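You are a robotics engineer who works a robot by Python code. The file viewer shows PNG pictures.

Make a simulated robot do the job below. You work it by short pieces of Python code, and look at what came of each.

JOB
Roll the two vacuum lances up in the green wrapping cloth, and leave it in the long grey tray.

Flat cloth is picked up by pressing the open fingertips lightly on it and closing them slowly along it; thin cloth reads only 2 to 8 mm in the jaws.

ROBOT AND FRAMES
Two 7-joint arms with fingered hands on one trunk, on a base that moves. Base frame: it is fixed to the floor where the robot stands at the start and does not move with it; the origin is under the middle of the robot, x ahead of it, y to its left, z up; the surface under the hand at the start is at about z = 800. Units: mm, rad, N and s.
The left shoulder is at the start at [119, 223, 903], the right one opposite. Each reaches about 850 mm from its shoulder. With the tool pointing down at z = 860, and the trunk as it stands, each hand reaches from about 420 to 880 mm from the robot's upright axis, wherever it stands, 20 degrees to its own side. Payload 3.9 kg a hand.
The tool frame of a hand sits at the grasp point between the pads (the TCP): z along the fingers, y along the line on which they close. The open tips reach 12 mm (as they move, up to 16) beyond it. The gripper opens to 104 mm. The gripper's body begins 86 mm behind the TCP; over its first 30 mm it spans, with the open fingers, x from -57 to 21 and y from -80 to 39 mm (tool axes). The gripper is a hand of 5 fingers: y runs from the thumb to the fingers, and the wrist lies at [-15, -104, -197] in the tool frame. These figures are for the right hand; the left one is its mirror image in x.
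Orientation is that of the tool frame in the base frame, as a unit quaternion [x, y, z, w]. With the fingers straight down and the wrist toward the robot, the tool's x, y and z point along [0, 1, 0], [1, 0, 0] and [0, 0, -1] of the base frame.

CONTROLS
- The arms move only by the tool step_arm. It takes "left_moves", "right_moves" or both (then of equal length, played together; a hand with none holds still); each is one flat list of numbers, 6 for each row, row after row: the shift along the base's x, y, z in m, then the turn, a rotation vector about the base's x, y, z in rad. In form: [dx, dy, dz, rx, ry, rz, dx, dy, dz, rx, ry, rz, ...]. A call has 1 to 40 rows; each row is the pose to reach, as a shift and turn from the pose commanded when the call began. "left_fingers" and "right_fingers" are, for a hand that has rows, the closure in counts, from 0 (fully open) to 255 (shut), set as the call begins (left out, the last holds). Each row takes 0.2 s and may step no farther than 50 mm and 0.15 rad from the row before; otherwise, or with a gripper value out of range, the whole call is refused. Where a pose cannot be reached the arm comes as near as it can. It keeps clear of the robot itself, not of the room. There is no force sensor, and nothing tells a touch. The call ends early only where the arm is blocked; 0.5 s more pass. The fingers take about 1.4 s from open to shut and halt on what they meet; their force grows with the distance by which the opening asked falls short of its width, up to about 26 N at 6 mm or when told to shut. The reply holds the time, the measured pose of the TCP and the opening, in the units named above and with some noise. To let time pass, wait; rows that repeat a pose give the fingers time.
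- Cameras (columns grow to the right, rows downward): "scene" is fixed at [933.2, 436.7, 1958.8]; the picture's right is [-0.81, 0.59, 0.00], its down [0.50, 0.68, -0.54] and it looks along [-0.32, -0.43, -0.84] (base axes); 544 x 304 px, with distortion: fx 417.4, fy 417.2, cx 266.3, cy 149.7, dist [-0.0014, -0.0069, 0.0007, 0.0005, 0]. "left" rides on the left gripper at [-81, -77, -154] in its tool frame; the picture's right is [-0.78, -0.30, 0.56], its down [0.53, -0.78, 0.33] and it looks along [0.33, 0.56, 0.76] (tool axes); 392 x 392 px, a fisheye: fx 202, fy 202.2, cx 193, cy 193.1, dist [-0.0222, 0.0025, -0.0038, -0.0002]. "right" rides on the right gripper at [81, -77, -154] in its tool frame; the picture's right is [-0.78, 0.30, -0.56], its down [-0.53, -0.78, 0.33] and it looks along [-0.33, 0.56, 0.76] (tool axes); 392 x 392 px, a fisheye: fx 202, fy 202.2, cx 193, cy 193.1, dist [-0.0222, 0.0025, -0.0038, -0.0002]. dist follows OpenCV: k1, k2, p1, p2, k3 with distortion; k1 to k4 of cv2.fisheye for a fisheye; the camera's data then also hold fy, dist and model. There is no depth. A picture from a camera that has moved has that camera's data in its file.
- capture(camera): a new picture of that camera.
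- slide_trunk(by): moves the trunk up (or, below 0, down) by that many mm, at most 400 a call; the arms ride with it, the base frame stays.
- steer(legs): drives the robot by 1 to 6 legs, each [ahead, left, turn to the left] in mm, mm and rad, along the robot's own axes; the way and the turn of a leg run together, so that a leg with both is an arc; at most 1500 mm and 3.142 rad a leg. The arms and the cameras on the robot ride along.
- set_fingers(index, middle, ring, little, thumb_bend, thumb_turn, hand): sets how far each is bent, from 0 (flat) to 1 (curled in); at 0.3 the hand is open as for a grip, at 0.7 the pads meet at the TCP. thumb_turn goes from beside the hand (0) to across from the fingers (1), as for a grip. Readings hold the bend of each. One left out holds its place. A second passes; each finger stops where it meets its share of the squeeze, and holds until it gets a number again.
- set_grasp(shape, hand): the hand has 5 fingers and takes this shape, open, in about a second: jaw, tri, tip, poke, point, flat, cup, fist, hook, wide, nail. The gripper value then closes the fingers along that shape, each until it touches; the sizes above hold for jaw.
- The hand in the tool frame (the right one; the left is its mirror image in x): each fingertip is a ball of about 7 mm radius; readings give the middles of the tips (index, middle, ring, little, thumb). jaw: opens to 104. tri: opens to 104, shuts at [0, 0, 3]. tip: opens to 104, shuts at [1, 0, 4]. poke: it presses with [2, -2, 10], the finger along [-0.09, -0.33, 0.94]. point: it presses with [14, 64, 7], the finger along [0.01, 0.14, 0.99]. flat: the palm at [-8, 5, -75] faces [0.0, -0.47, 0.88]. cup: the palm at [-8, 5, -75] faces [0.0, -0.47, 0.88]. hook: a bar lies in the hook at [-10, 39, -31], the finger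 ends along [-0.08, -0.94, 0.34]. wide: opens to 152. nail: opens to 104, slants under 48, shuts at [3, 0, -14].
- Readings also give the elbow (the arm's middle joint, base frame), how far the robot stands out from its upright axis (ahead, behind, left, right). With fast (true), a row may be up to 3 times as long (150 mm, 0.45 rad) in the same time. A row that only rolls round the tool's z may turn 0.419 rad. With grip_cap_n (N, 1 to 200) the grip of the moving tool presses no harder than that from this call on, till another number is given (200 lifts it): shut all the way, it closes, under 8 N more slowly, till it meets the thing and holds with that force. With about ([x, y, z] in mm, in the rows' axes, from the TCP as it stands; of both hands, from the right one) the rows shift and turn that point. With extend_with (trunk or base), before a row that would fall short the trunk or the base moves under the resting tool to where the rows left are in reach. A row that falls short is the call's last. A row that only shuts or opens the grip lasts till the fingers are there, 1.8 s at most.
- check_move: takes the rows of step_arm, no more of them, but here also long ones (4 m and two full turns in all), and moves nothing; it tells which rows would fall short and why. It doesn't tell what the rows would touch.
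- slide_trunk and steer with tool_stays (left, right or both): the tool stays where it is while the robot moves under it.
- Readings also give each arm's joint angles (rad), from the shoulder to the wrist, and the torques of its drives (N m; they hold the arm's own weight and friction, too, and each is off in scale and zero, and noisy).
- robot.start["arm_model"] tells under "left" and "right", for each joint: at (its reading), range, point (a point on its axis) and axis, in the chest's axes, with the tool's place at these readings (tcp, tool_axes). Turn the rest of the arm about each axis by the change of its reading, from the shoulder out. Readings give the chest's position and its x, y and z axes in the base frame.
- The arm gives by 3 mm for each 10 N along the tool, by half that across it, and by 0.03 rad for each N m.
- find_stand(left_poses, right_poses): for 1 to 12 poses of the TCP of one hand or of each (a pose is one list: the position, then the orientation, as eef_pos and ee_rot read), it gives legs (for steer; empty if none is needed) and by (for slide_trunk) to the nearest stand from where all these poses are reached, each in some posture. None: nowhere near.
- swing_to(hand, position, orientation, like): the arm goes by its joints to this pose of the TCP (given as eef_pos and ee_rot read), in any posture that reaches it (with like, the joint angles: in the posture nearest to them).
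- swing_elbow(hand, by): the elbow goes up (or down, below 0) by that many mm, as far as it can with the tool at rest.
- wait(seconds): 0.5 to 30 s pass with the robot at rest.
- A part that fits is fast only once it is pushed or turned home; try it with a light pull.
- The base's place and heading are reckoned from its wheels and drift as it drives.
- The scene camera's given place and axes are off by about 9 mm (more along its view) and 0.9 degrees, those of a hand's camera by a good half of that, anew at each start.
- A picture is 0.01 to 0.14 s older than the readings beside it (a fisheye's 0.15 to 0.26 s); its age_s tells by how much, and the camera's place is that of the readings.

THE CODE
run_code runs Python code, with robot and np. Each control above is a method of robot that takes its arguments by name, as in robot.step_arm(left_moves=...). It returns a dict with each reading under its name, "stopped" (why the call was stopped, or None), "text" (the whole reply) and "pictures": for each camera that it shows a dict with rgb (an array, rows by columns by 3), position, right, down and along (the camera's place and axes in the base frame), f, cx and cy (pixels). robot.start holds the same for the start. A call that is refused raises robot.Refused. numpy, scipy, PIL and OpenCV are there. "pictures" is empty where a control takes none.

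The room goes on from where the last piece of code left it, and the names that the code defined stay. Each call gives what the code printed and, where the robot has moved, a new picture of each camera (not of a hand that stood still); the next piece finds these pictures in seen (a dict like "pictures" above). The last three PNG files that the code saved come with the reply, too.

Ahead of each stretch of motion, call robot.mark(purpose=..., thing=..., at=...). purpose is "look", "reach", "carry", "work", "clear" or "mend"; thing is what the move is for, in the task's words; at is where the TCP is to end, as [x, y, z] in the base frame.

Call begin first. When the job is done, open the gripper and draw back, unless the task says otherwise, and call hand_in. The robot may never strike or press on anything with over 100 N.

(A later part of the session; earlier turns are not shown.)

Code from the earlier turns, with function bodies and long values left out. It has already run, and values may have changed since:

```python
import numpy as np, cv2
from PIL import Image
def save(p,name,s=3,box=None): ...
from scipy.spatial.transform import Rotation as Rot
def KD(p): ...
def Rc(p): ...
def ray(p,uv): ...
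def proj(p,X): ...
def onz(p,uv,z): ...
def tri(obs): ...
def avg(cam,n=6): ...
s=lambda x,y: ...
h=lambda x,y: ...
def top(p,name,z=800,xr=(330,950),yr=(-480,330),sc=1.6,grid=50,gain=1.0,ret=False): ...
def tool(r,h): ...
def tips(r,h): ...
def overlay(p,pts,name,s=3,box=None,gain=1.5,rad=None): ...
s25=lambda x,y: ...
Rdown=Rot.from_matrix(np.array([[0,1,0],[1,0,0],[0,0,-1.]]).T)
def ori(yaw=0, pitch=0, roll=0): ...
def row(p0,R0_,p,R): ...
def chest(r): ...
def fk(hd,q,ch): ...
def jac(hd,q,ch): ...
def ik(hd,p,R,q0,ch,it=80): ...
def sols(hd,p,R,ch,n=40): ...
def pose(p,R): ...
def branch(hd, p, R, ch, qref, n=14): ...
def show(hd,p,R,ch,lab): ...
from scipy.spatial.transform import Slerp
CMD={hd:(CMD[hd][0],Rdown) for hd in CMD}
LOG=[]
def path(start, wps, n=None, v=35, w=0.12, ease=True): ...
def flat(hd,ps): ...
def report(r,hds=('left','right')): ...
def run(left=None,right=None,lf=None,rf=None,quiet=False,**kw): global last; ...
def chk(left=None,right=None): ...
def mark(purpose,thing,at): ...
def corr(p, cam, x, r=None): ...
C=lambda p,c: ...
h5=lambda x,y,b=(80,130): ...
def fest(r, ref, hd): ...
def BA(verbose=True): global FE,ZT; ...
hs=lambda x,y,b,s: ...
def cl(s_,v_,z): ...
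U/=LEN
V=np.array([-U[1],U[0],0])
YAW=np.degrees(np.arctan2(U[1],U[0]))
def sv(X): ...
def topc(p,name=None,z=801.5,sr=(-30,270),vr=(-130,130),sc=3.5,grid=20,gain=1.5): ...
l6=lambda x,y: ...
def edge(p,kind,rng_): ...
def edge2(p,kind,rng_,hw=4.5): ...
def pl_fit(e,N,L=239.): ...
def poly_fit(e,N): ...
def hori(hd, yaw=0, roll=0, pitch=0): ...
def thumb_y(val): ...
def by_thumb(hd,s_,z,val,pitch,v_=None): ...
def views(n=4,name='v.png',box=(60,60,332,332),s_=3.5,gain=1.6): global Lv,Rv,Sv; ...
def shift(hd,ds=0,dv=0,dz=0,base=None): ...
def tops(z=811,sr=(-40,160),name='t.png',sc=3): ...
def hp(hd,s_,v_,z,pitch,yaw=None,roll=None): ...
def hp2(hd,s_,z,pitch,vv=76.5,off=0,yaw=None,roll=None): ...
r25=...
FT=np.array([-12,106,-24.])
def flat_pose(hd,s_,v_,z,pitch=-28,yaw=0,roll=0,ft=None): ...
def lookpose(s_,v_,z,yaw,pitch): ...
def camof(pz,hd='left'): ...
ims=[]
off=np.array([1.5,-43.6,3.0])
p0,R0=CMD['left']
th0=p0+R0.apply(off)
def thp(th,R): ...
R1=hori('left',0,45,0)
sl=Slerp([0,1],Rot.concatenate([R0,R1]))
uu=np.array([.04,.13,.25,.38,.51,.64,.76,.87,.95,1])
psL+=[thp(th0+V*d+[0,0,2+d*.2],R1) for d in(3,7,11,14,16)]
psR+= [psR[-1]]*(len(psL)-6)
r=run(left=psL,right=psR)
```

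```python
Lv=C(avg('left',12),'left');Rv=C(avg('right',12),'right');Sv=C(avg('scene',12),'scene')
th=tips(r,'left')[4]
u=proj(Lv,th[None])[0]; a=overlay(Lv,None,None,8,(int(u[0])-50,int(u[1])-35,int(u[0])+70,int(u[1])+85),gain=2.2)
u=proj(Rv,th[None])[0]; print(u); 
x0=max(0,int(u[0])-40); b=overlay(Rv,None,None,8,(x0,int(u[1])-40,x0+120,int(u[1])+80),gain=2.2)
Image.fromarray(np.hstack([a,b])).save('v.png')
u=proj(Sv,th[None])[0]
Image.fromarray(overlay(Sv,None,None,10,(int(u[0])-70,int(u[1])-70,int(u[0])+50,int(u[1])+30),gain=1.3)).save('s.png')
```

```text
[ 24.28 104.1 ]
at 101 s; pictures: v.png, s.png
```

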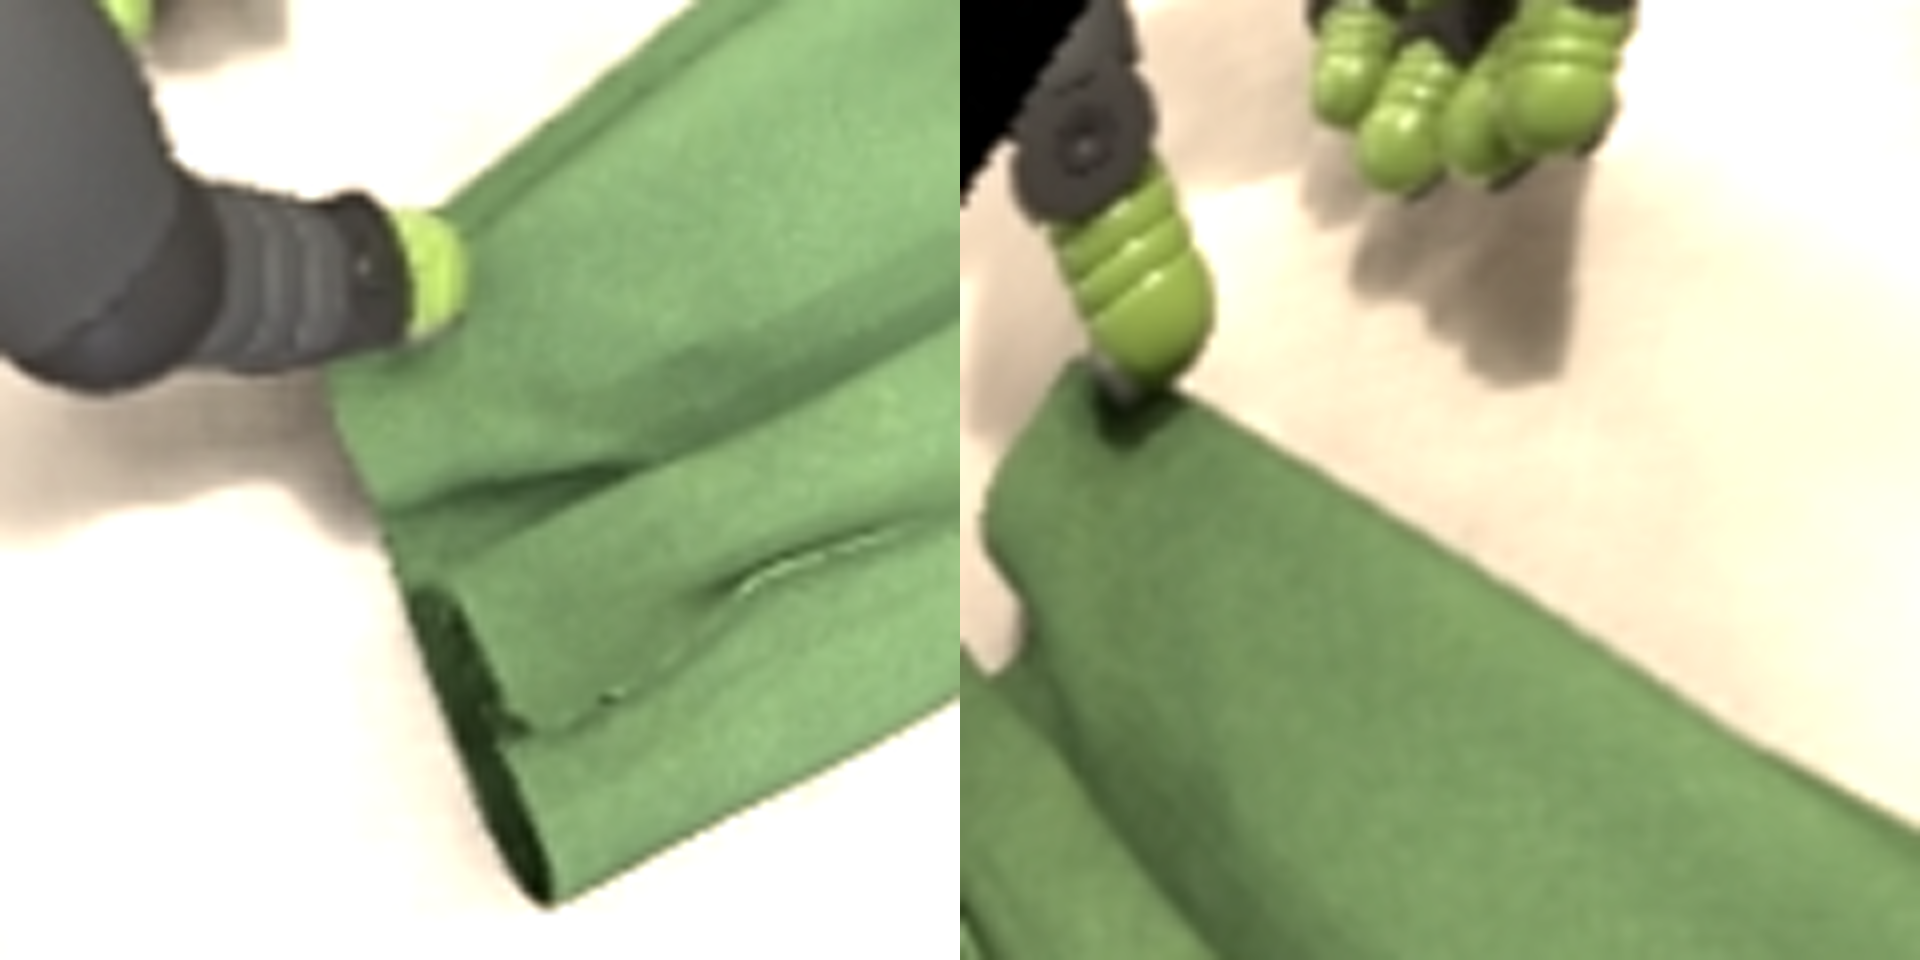

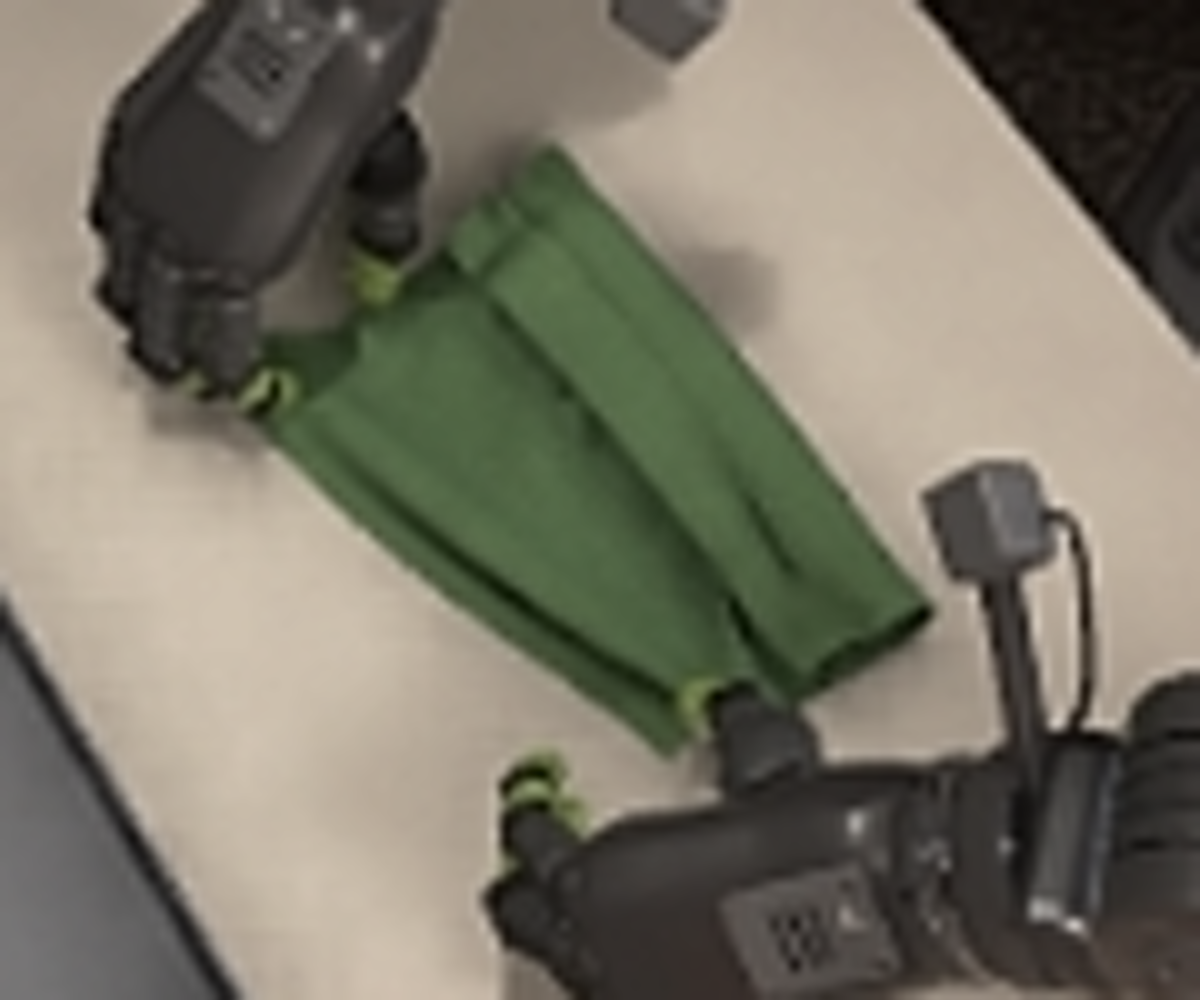

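```python
rA=r
def f3(r,ref,hd):
    J=jac(hd,r[hd+'_joint angles'],chest(r)); A=-J[:3].T/1000
    d=np.array(r[hd+'_joint torques'])-np.array(ref[hd+'_joint torques'])
    w=1/np.array([.5,.5,.3,.35,.05,.05,.05])
    F=np.linalg.lstsq(A*w[:,None],d*w,rcond=None)[0]
    return np.round([F@U,F@V,F[2]],1)
p,Q=CMD['left']
psL=path(CMD['left'],[(p-U*6+V*11+[0,0,2],Q)],n=5)
p,Q=CMD['right']
psR=path(CMD['right'],[(p+[0,0,-2],Q)],n=2); psR+=[psR[-1]]*3
mark('mend','green wrapping cloth',psL[-1][0])
r=run(left=psL,right=psR)
print('dF left',f3(r,rA,'left'),'right',f3(r,rA,'right'),fest(r,r25,'right'))
def snagview(r):
    global Lv,Rv,Sv
    Lv=C(avg('left',8),'left');Rv=C(avg('right',8),'right');Sv=C(avg('scene',8),'scene')
    th=tips(r,'left')[4]; print('thumb',np.round(sv(th),1))
    u=proj(Lv,th[None])[0]; a=overlay(Lv,None,None,5,(int(u[0])-40,int(u[1])-90,int(u[0])+152,int(u[1])+102),gain=2.0)
    u=proj(Rv,th[None])[0]
    x0=max(0,int(u[0])-40); b=overlay(Rv,None,None,8,(x0,int(u[1])-40,x0+120,int(u[1])+80),gain=2.2)
    Image.fromarray(np.hstack([a,b])).save('v.png')
    Image.fromarray(overlay(Sv,None,None,10,(200,145,320,245),gain=1.3)).save('s.png')
snagview(r)
```

```text
t 102.6 stopped None
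left pos [653.3  76.6 843.6] err [-0.83 -2.64  0.37] roterr [-0.44  0.03  0.47] grip 34.5 
   q [1.787, 0.78, -1.093, 1.707, 1.435, -0.958, 1.091] tau [14.85, 4.71, 9.36, -0.68, -0.53, 0.37, -0.46] elbow [359.7, 438.7, 869.3]
   tips [[-5.5, 7.9, 4.3], [11.5, 7.2, 4.0], [26.4, 2.4, -0.1], [42.9, 4.2, -11.7], [-1.7, -42.0, 4.3]] bend [0.69, 0.7, 0.71, 0.71, 0.48, 0.99]
right pos [ 628.6 -111.5  813.5] err [0.87 3.98 8.  ] roterr [ 0.34 -1.09  0.39] grip 32.0 
   q [2.398, 0.668, -1.798, 1.77, -1.728, 1.133, -2.094] tau [9.21, 0.42, 0.78, -2.6, -0.38, 1.72, -0.3] elbow [366.3, -410.2, 1011.8]
   tips [[5.8, 23.3, 4.3], [-11.4, 22.9, 4.3], [-27.6, 23.0, 0.2], [-42.1, 26.2, -11.9], [-0.3, -24.8, 3.2]] bend [0.58, 0.58, 0.58, 0.57, 0.57, 1.0]
dF left [ 2.  -3.3 -1. ] right [-0.6  4.5  1.7] 16.39682716492061
thumb [162.8 114.9 841.8]
at 103 s; pictures: scene, left, v.png, s.png
```

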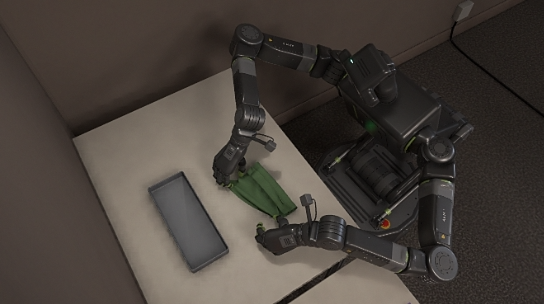

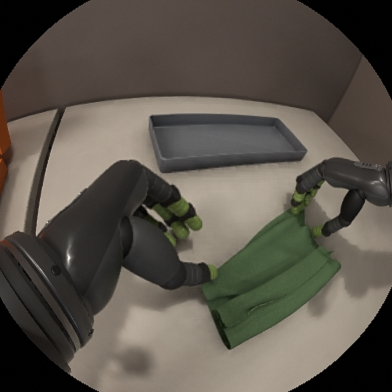

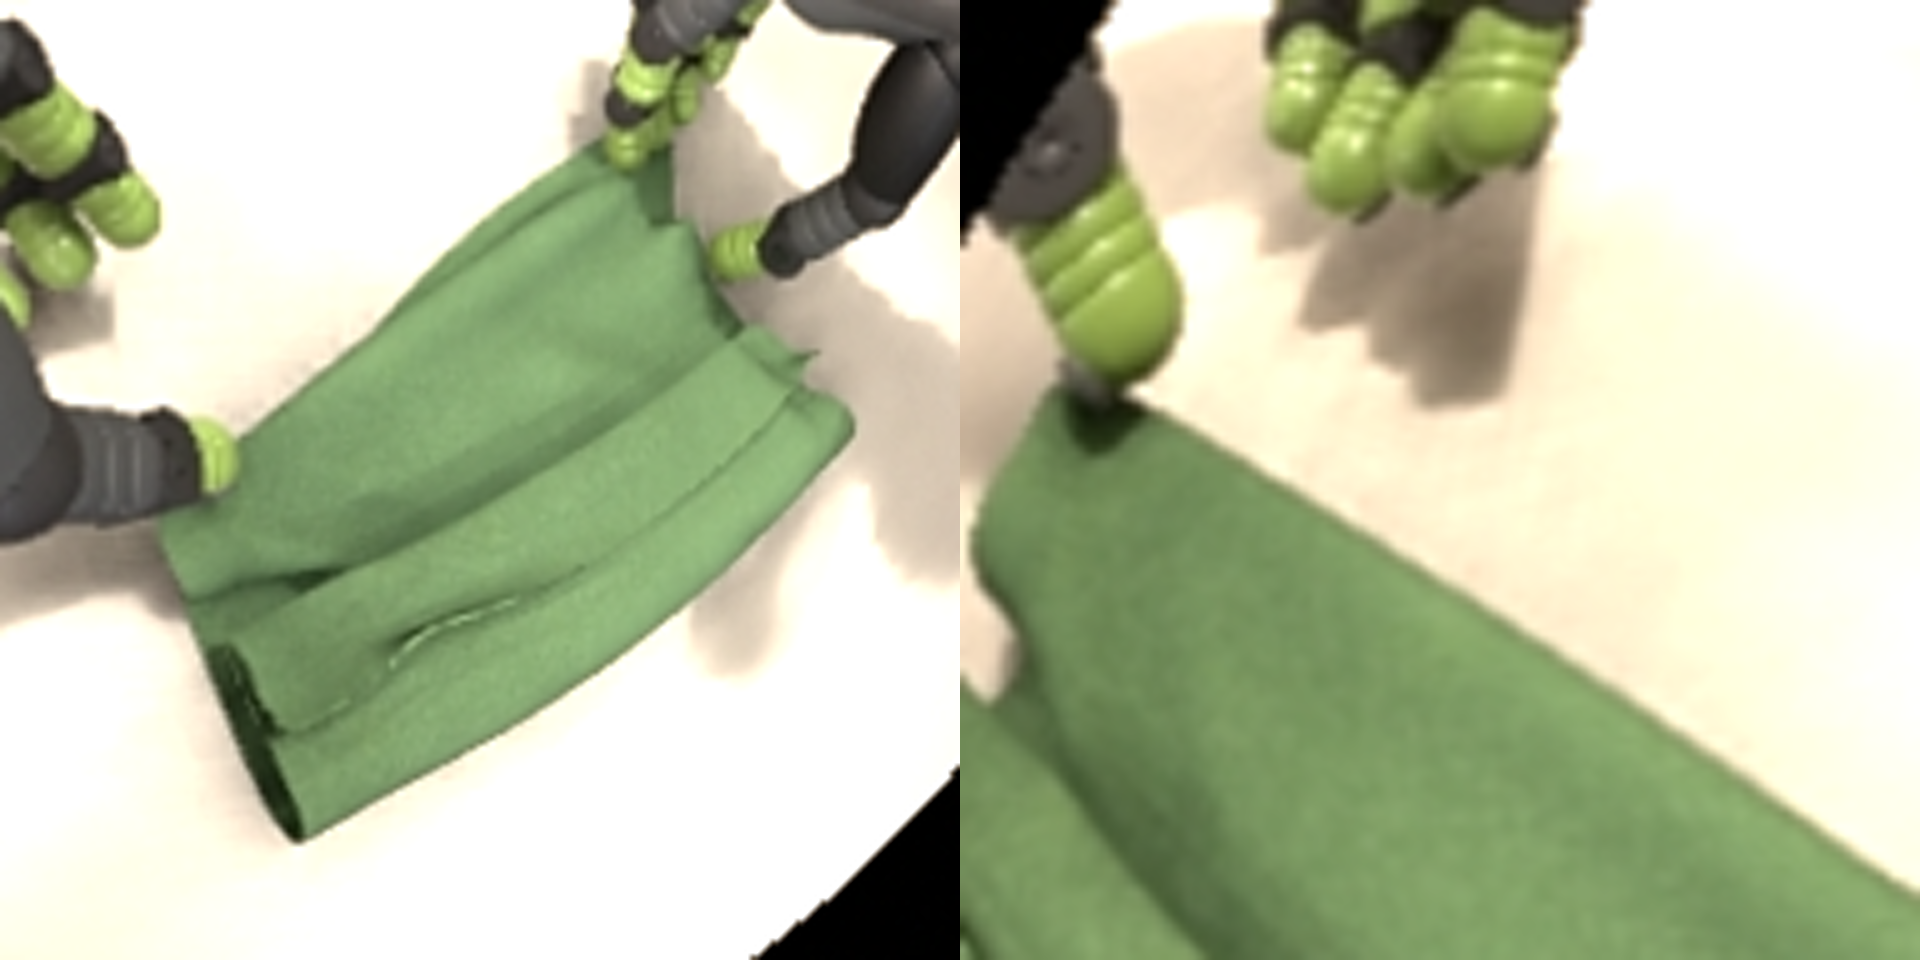

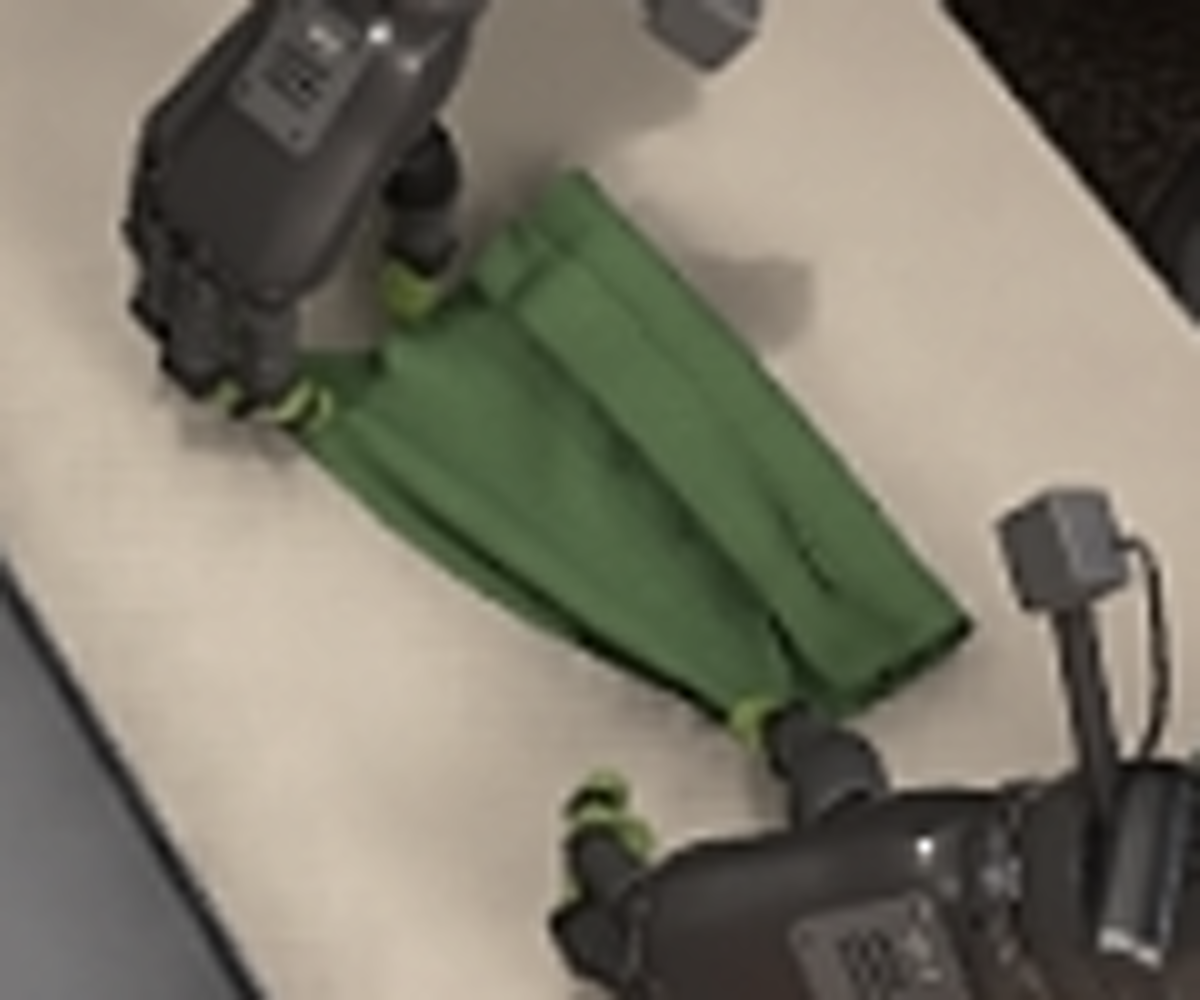

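```python
print(FT)
th1=cl(169,92,836.5)
psL=path(CMD['left'],[thp(th1,R1)],n=6); psL+=[psL[-1]]*5
p,Q=CMD['right']
psR=[(p,Q)]*3+path(CMD['right'],[(p+[0,0,8],hori('right',13,4,0)),(p+[0,0,30]-U*3+V*4,hori('right',15,4,0))],n=8)
mark('mend','green wrapping cloth',psR[-1][0])
r=run(left=psL,right=psR)
snagview(r)
```

```text
[-12. 106. -24.]
t 105.2 stopped None
left pos [657.6  50.8 840.4] err [-1.31  1.22  0.72] roterr [-0.02  0.23 -0.06] grip 40.1 
   q [1.812, 0.717, -1.136, 1.681, 1.4, -0.944, 1.129] tau [15.3, -0.36, 8.53, 0.12, -0.12, 1.0, -0.11] elbow [376.1, 425.2, 875.5]
   tips [[-5.5, 7.9, 4.3], [11.5, 7.2, 4.0], [26.4, 2.4, -0.1], [42.9, 4.2, -11.7], [5.4, -45.8, 3.4]] bend [0.69, 0.7, 0.71, 0.71, 0.46, 1.0]
right pos [ 624.7 -111.6  836. ] err [-0.36 -0.35  0.5 ] roterr [-0.09 -0.04 -0.25] grip 32.4 
   q [2.431, 0.674, -1.775, 1.772, -1.696, 1.152, -2.129] tau [14.71, -1.89, 6.92, -2.74, -0.49, -0.56, -0.14] elbow [358.0, -410.6, 1021.3]
   tips [[5.8, 23.3, 4.3], [-11.4, 22.9, 4.3], [-27.6, 23.0, 0.2], [-42.1, 26.2, -11.9], [-0.3, -24.8, 3.2]] bend [0.58, 0.57, 0.58, 0.57, 0.57, 1.0]
thumb [165.4  95.6 834.4]
at 105 s; pictures: scene, right, left, v.png, s.png
```

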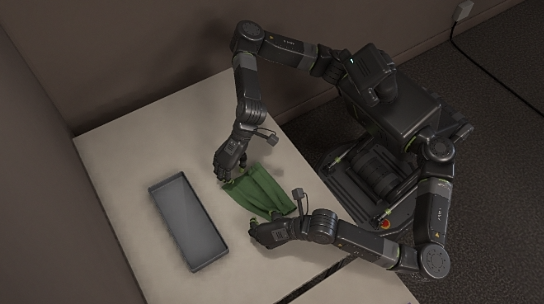

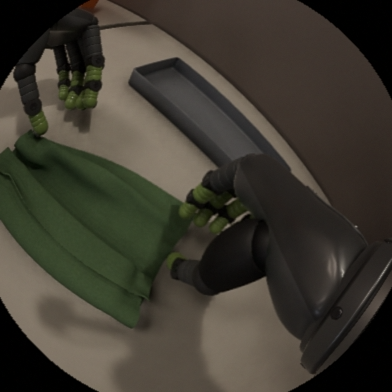

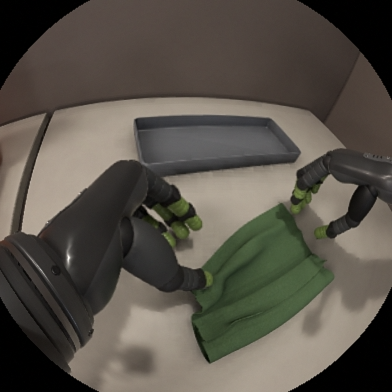

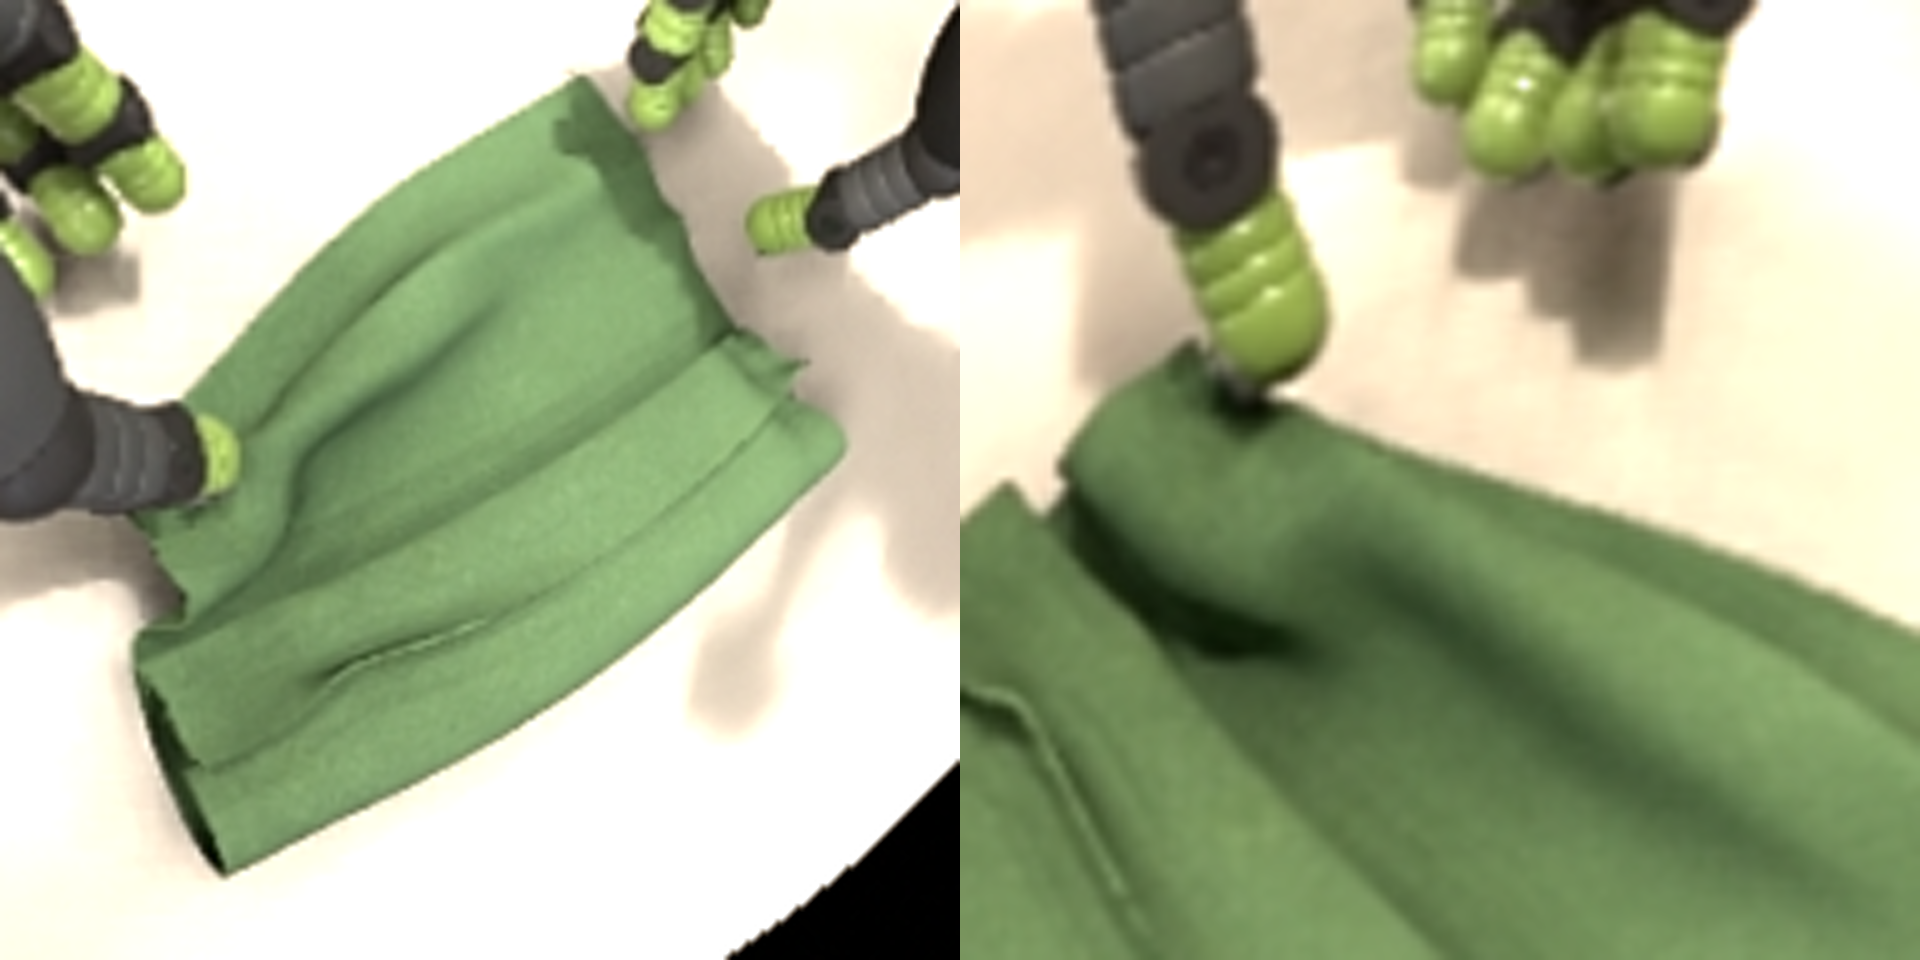

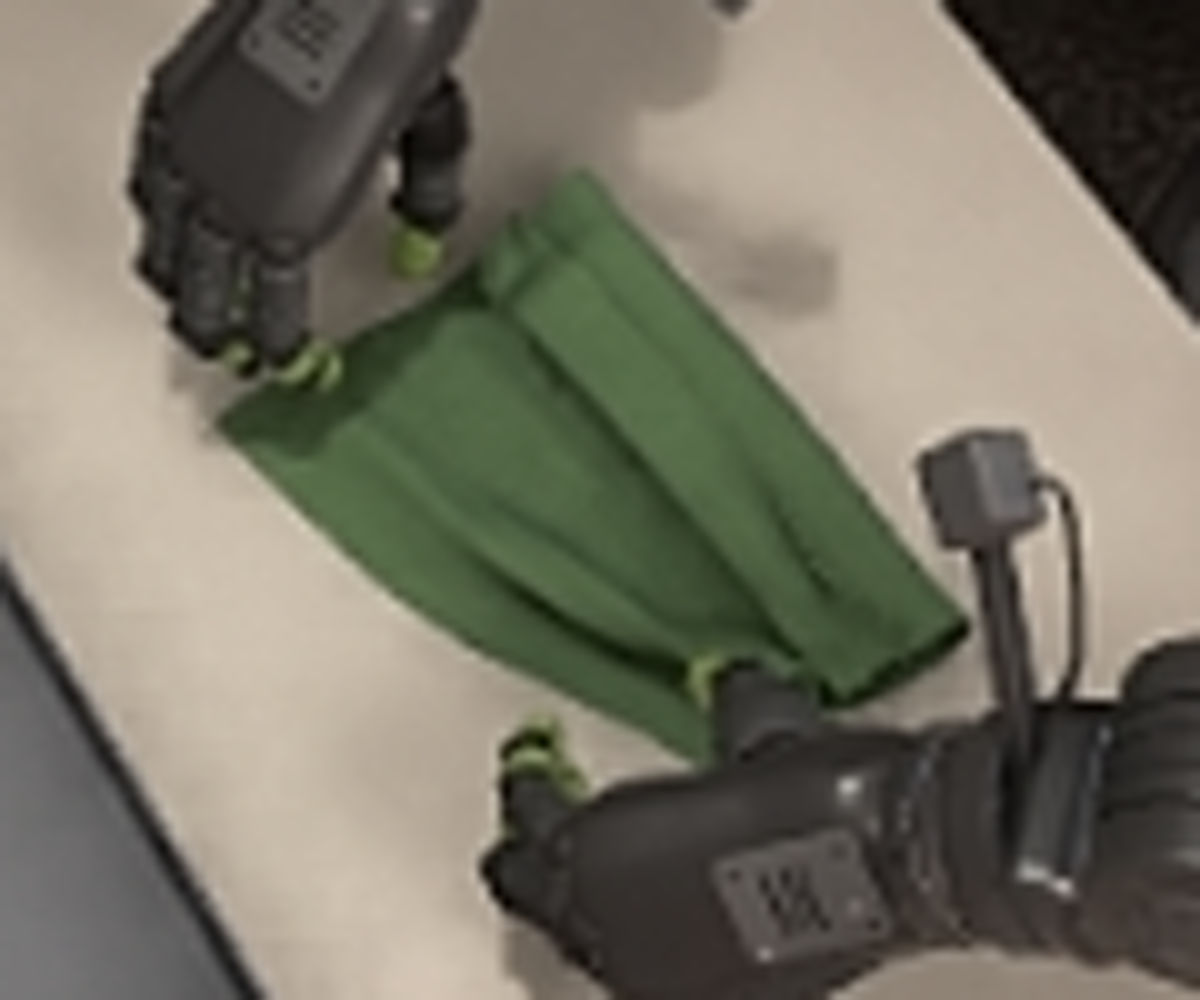

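```python
mark('mend','green wrapping cloth',CMD['right'][0])
r=robot.set_grasp(shape='flat',hand='right'); last=r; LOG.append(r)
report(r,['right'])
print([np.round(sv(t),1) for t in tips(r,'right')])
Lv=C(avg('left',8),'left');Rv=C(avg('right',8),'right');Sv=C(avg('scene',8),'scene')
a=overlay(Lv,None,None,5,(200,110,392,302),gain=1.8); b=overlay(Rv,None,None,2.5,(4,4,388,388),gain=1.9)
Image.fromarray(np.hstack([a,b])).save('v.png')
Image.fromarray(overlay(Sv,None,None,8,(170,125,320,245),gain=1.3)).save('s.png')
```

```text
t 106.2 stopped None
right pos [ 625.1 -110.8  836.6] err [0.04 0.45 1.1 ] roterr [-0.09 -0.04 -0.25] grip 96.0 
   q [2.431, 0.674, -1.775, 1.77, -1.696, 1.15, -2.129] tau [14.86, -1.19, 7.02, -2.23, -0.69, -0.69, -0.03] elbow [358.0, -410.6, 1021.3]
   tips [[10.8, 91.0, -18.9], [-10.4, 100.4, -12.7], [-33.0, 92.4, -17.6], [-54.6, 70.4, -30.1], [47.2, 53.0, -46.0]] bend [0.05, 0.05, 0.06, 0.1, 0.34, 0.07]
[array([277.6, -37.2, 856.2]), array([292. , -54.9, 848.6]), array([290. , -79. , 851.9]), array([ 274.5, -106.3,  862.9]), array([232. , -13.5, 885.7])]
at 106 s; pictures: scene, right, v.png, s.png
```

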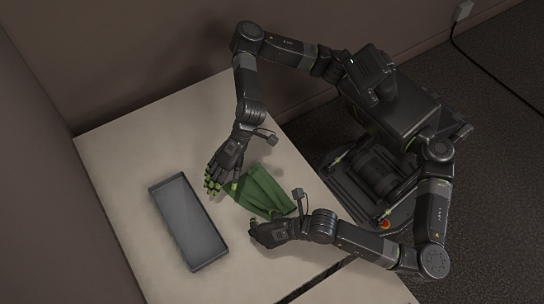

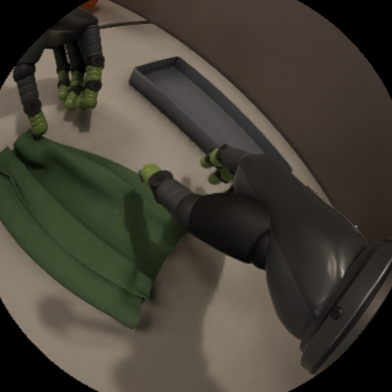

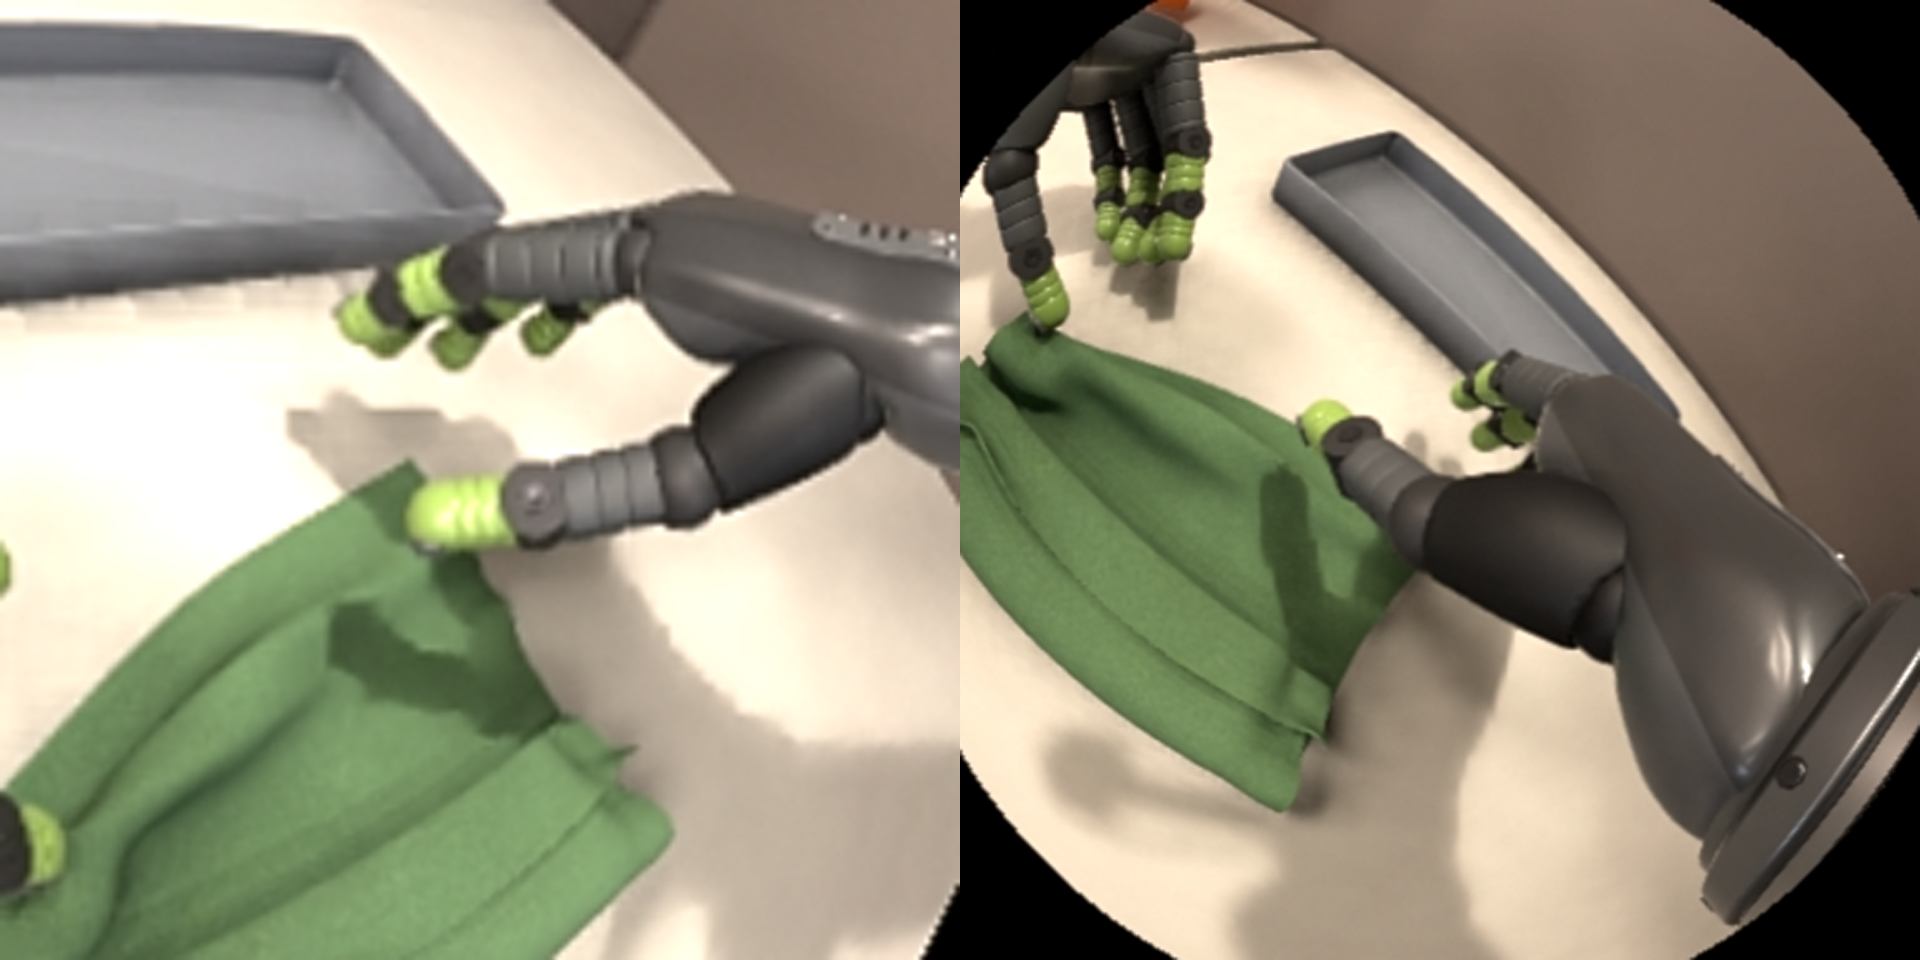

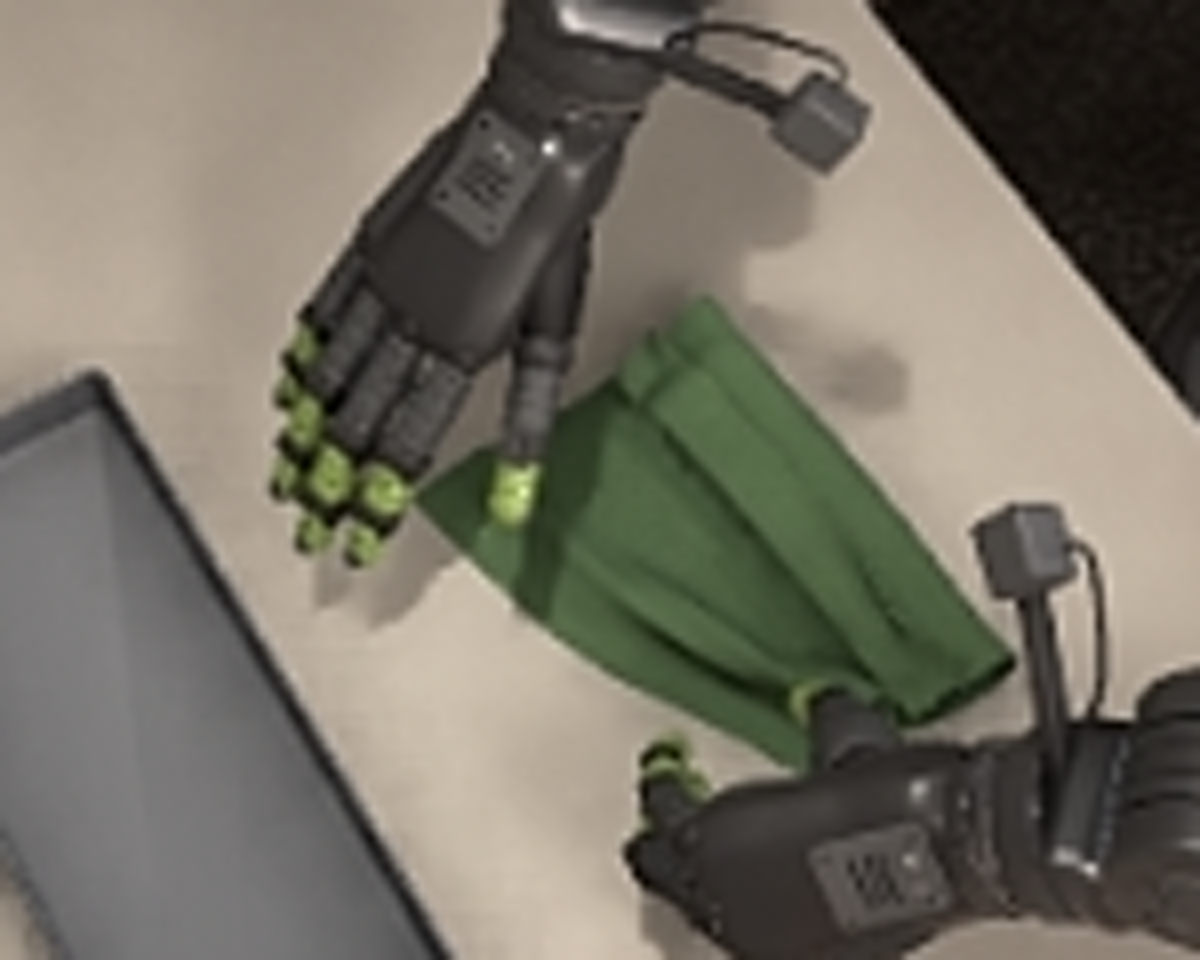

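```python
FT=np.array([-10.4,104,-17.])
TF=np.array([[10.8,94,-22.5],[-10.4,104,-17.],[-33,95.5,-21.5],[-54.6,72,-32],[47.2,53,-46]])
def fp2(s_,v_,z,yaw,pitch,roll=0,ft=None):
    R=Rot.from_euler('z',YAW+yaw,degrees=True)*Rot.from_euler('y',pitch,degrees=True)*Rot.from_euler('x',roll,degrees=True)*Rdown
    return (cl(s_,v_,z)-R.apply(FT if ft is None else ft),R)
wp=[fp2(185,42,850,36,7),fp2(173,56,835,38,8),fp2(172,57,803,38,8)]
psR=path(CMD['right'],wp,v=22)
print(len(psR)); chk(right=psR)
for p,Q in psR[::2]+[psR[-1]]:
    print(np.round(sv(p)),np.round([sv(x) for x in p+Q.apply(TF)]).astype(int).tolist())
```

```text
10
every row is in reach
right fingertips at the last pose, as now bent (base frame): [[594.0, 28.0, 807.0], [612.0, 15.0, 800.0], [618.0, -8.0, 806.0], [614.0, -37.0, 821.0], [546.0, 39.0, 839.0]]
[186. -67. 837.] [[274, -33, 860], [289, -50, 853], [287, -74, 856], [271, -102, 865], [225, -10, 886]]
[149. -50. 843.] [[233, -4, 862], [250, -19, 855], [251, -44, 859], [238, -73, 870], [182, 13, 889]]
[115. -28. 846.] [[192, 29, 860], [211, 16, 853], [215, -8, 858], [207, -38, 870], [140, 41, 888]]
[ 87.  -5. 841.] [[157, 62, 851], [178, 50, 844], [185, 28, 850], [180, -3, 863], [105, 68, 880]]
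[ 83.   0. 807.] [[152, 68, 816], [172, 57, 809], [180, 34, 815], [176, 4, 828], [100, 74, 845]]
[ 83.   0. 801.] [[152, 68, 810], [172, 57, 803], [180, 34, 809], [176, 4, 822], [100, 74, 839]]
at 106 s; pictures: scene
```

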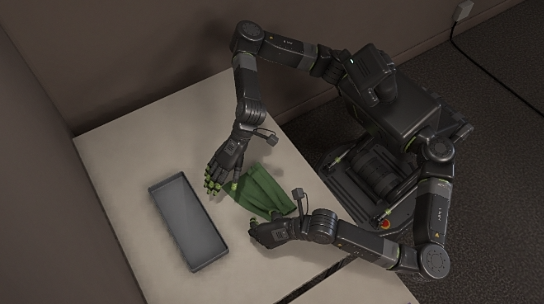

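```python
psR=path(CMD['right'],[fp2(185,42,852,36,7),fp2(173,56,836,38,8),fp2(172,57,820,38,8)],n=11)
psR=psR[:-1]+[fp2(172,57,z,38,8) for z in(818,813,809,806,804)]
mark('mend','green wrapping cloth',psR[-1][0])
r=run(right=psR)
print([np.round(sv(t),1) for t in tips(r,'right')])
def both(r,n=6):
    global Lv,Rv,Sv
    Lv=C(avg('left',n),'left');Rv=C(avg('right',n),'right');Sv=C(avg('scene',n),'scene')
    a=overlay(Lv,None,None,5,(150,190,342,382),gain=1.9); b=overlay(Rv,None,None,5,(60,60,252,252),gain=2.1)
    Image.fromarray(np.hstack([a,b])).save('v.png')
both(r)
```

```text
t 109.8 stopped None
right pos [522.9 -32.8 802.1] err [ 1.15 -0.58  0.46] roterr [ 0.02 -0.29 -0.03] grip 96.0 
   q [2.414, 0.553, -1.735, 1.957, -1.58, 1.154, -2.269] tau [13.91, -0.27, 6.2, -2.43, -0.36, -0.4, -0.12] elbow [380.4, -379.2, 1025.5]
   tips [[12.0, 96.1, -24.3], [-9.7, 107.4, -19.1], [-32.5, 96.4, -24.0], [-54.5, 75.9, -36.0], [40.8, 55.5, -47.4]] bend [0.0, 0.0, 0.0, 0.0, 0.32, 0.0]
[array([154. ,  69.9, 813.2]), array([175.7,  59.3, 806.6]), array([181.6,  35. , 813. ]), array([180.4,   6.2, 827.7]), array([107. ,  69.8, 841.5])]
at 111 s; pictures: scene, right, v.png
```

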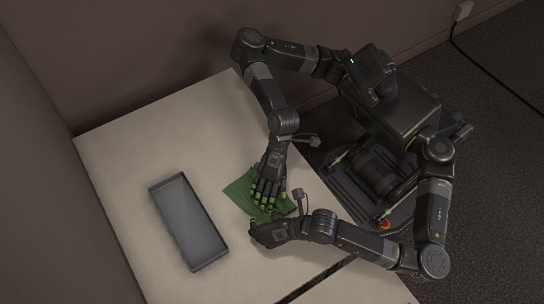

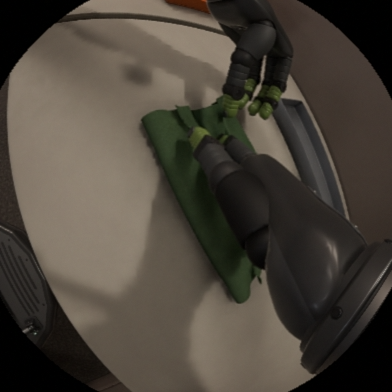

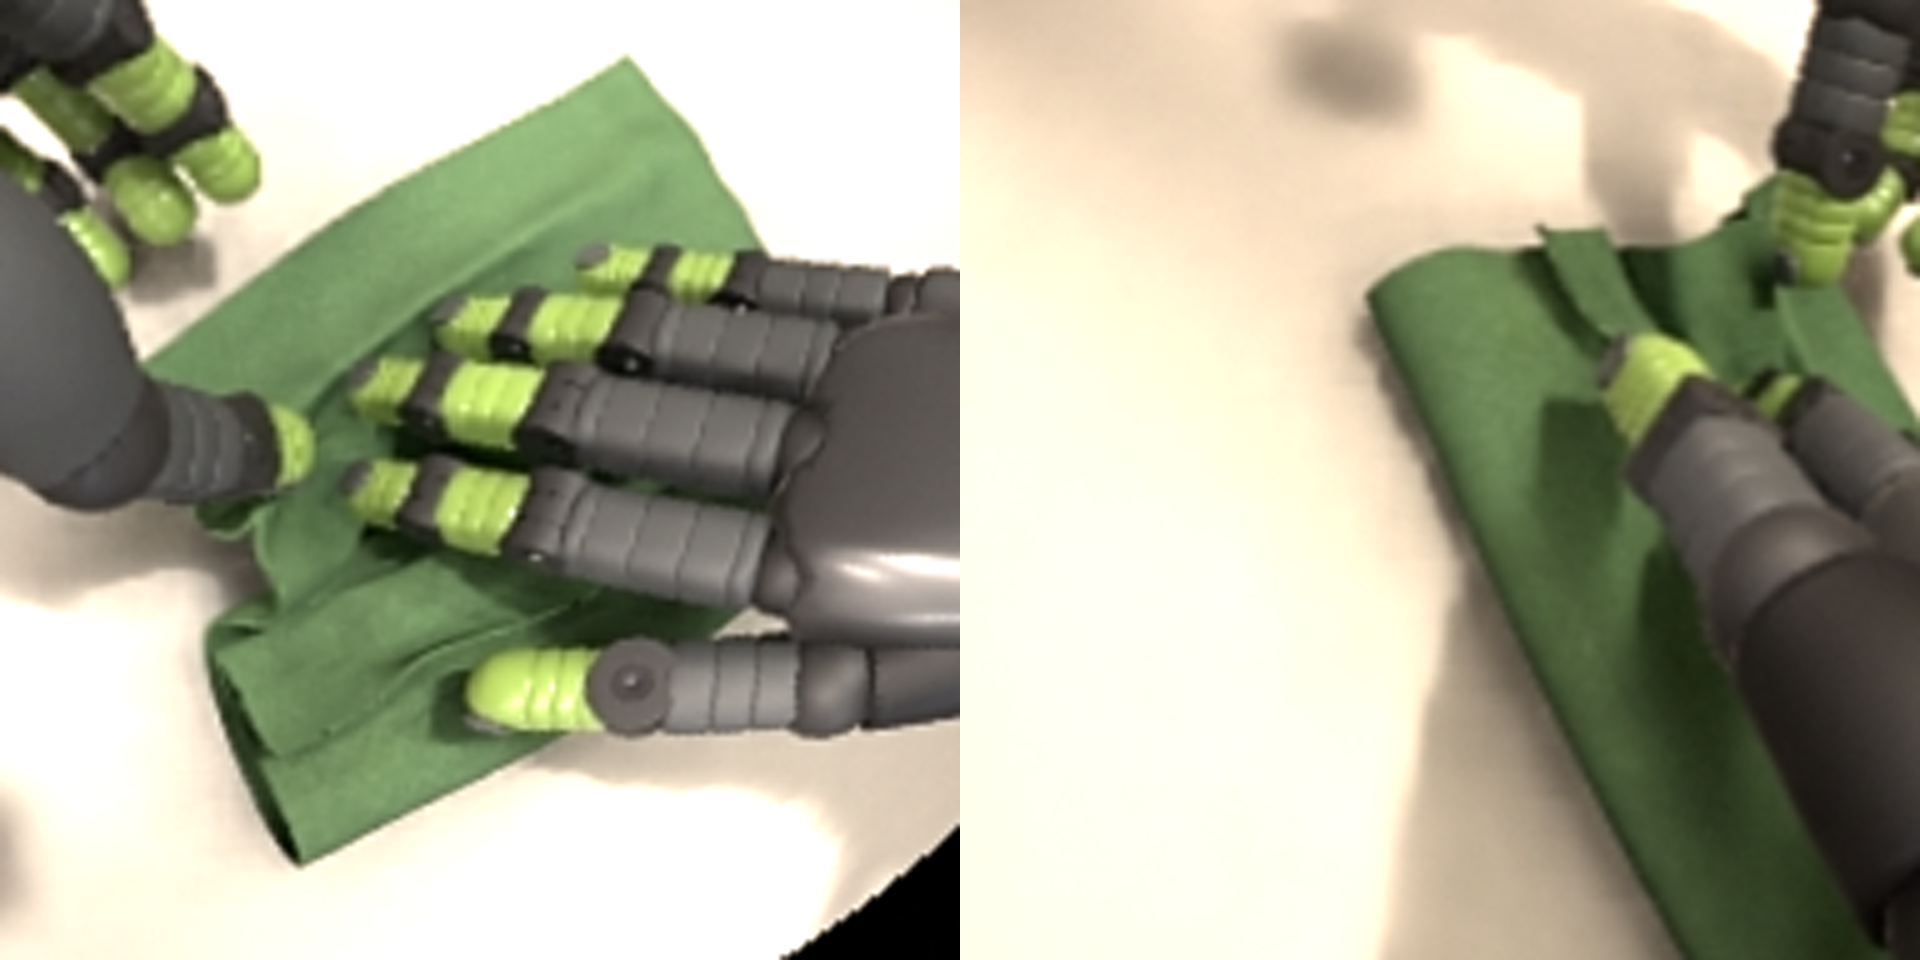

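```python
rB=r
FT=np.array([-10.4,104,-17.])
psR=[fp2(172,57,z,38,8) for z in(801,797,794,792)]
psL=[CMD['left']]*4+path(CMD['left'],[thp(th1-U*2+V*16+[0,0,17],R1)],n=7)
psR+=[psR[-1]]*(len(psL)-4)
mark('mend','green wrapping cloth',psL[-1][0])
r=run(left=psL,right=psR)
print('dF left',f3(r,rB,'left'),'right',f3(r,rB,'right'))
print([np.round(sv(t),1) for t in tips(r,'right')],np.round(sv(tips(r,'left')[4]),1))
both(r)
```

```text
t 113.5 stopped None
left pos [657.4  63.8 853.3] err [-0.82 -1.89 -3.38] roterr [-0.29 -0.1   0.17] grip 36.0 
   q [1.822, 0.744, -1.114, 1.682, 1.428, -0.963, 1.108] tau [17.63, 3.32, 11.71, -0.79, -0.23, 1.38, -0.02] elbow [370.0, 428.4, 878.5]
   tips [[-5.5, 7.9, 4.3], [11.5, 7.2, 4.0], [26.4, 2.4, -0.1], [42.9, 4.2, -11.7], [3.5, -43.4, 3.2]] bend [0.69, 0.7, 0.71, 0.71, 0.47, 1.0]
right pos [523.5 -29.3 796.7] err [1.75 2.92 7.06] roterr [ 1.1  -2.24  0.96] grip 0.2 
   q [2.398, 0.564, -1.74, 1.986, -1.637, 1.115, -2.25] tau [8.74, 0.99, 0.73, -1.58, 0.56, 2.18, 0.12] elbow [381.0, -377.4, 1021.4]
   tips [[12.0, 95.8, -25.3], [-8.3, 106.4, -21.3], [-31.9, 96.9, -23.7], [-54.5, 75.9, -36.0], [40.9, 57.7, -46.7]] bend [0.0, 0.0, 0.0, 0.0, 0.32, 0.0]
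dF left [ 3.  -5.6 -6.1] right [ 2.8  8.8 10.3]
[array([152.5,  74.3, 812.6]), array([173.2,  64.8, 807.7]), array([180.9,  40.7, 811.1]), array([179.7,  10.8, 825.5]), array([106.4,  74.3, 837.4])] [166.5 107.2 848.5]
at 114 s; pictures: scene, right, left, v.png
```

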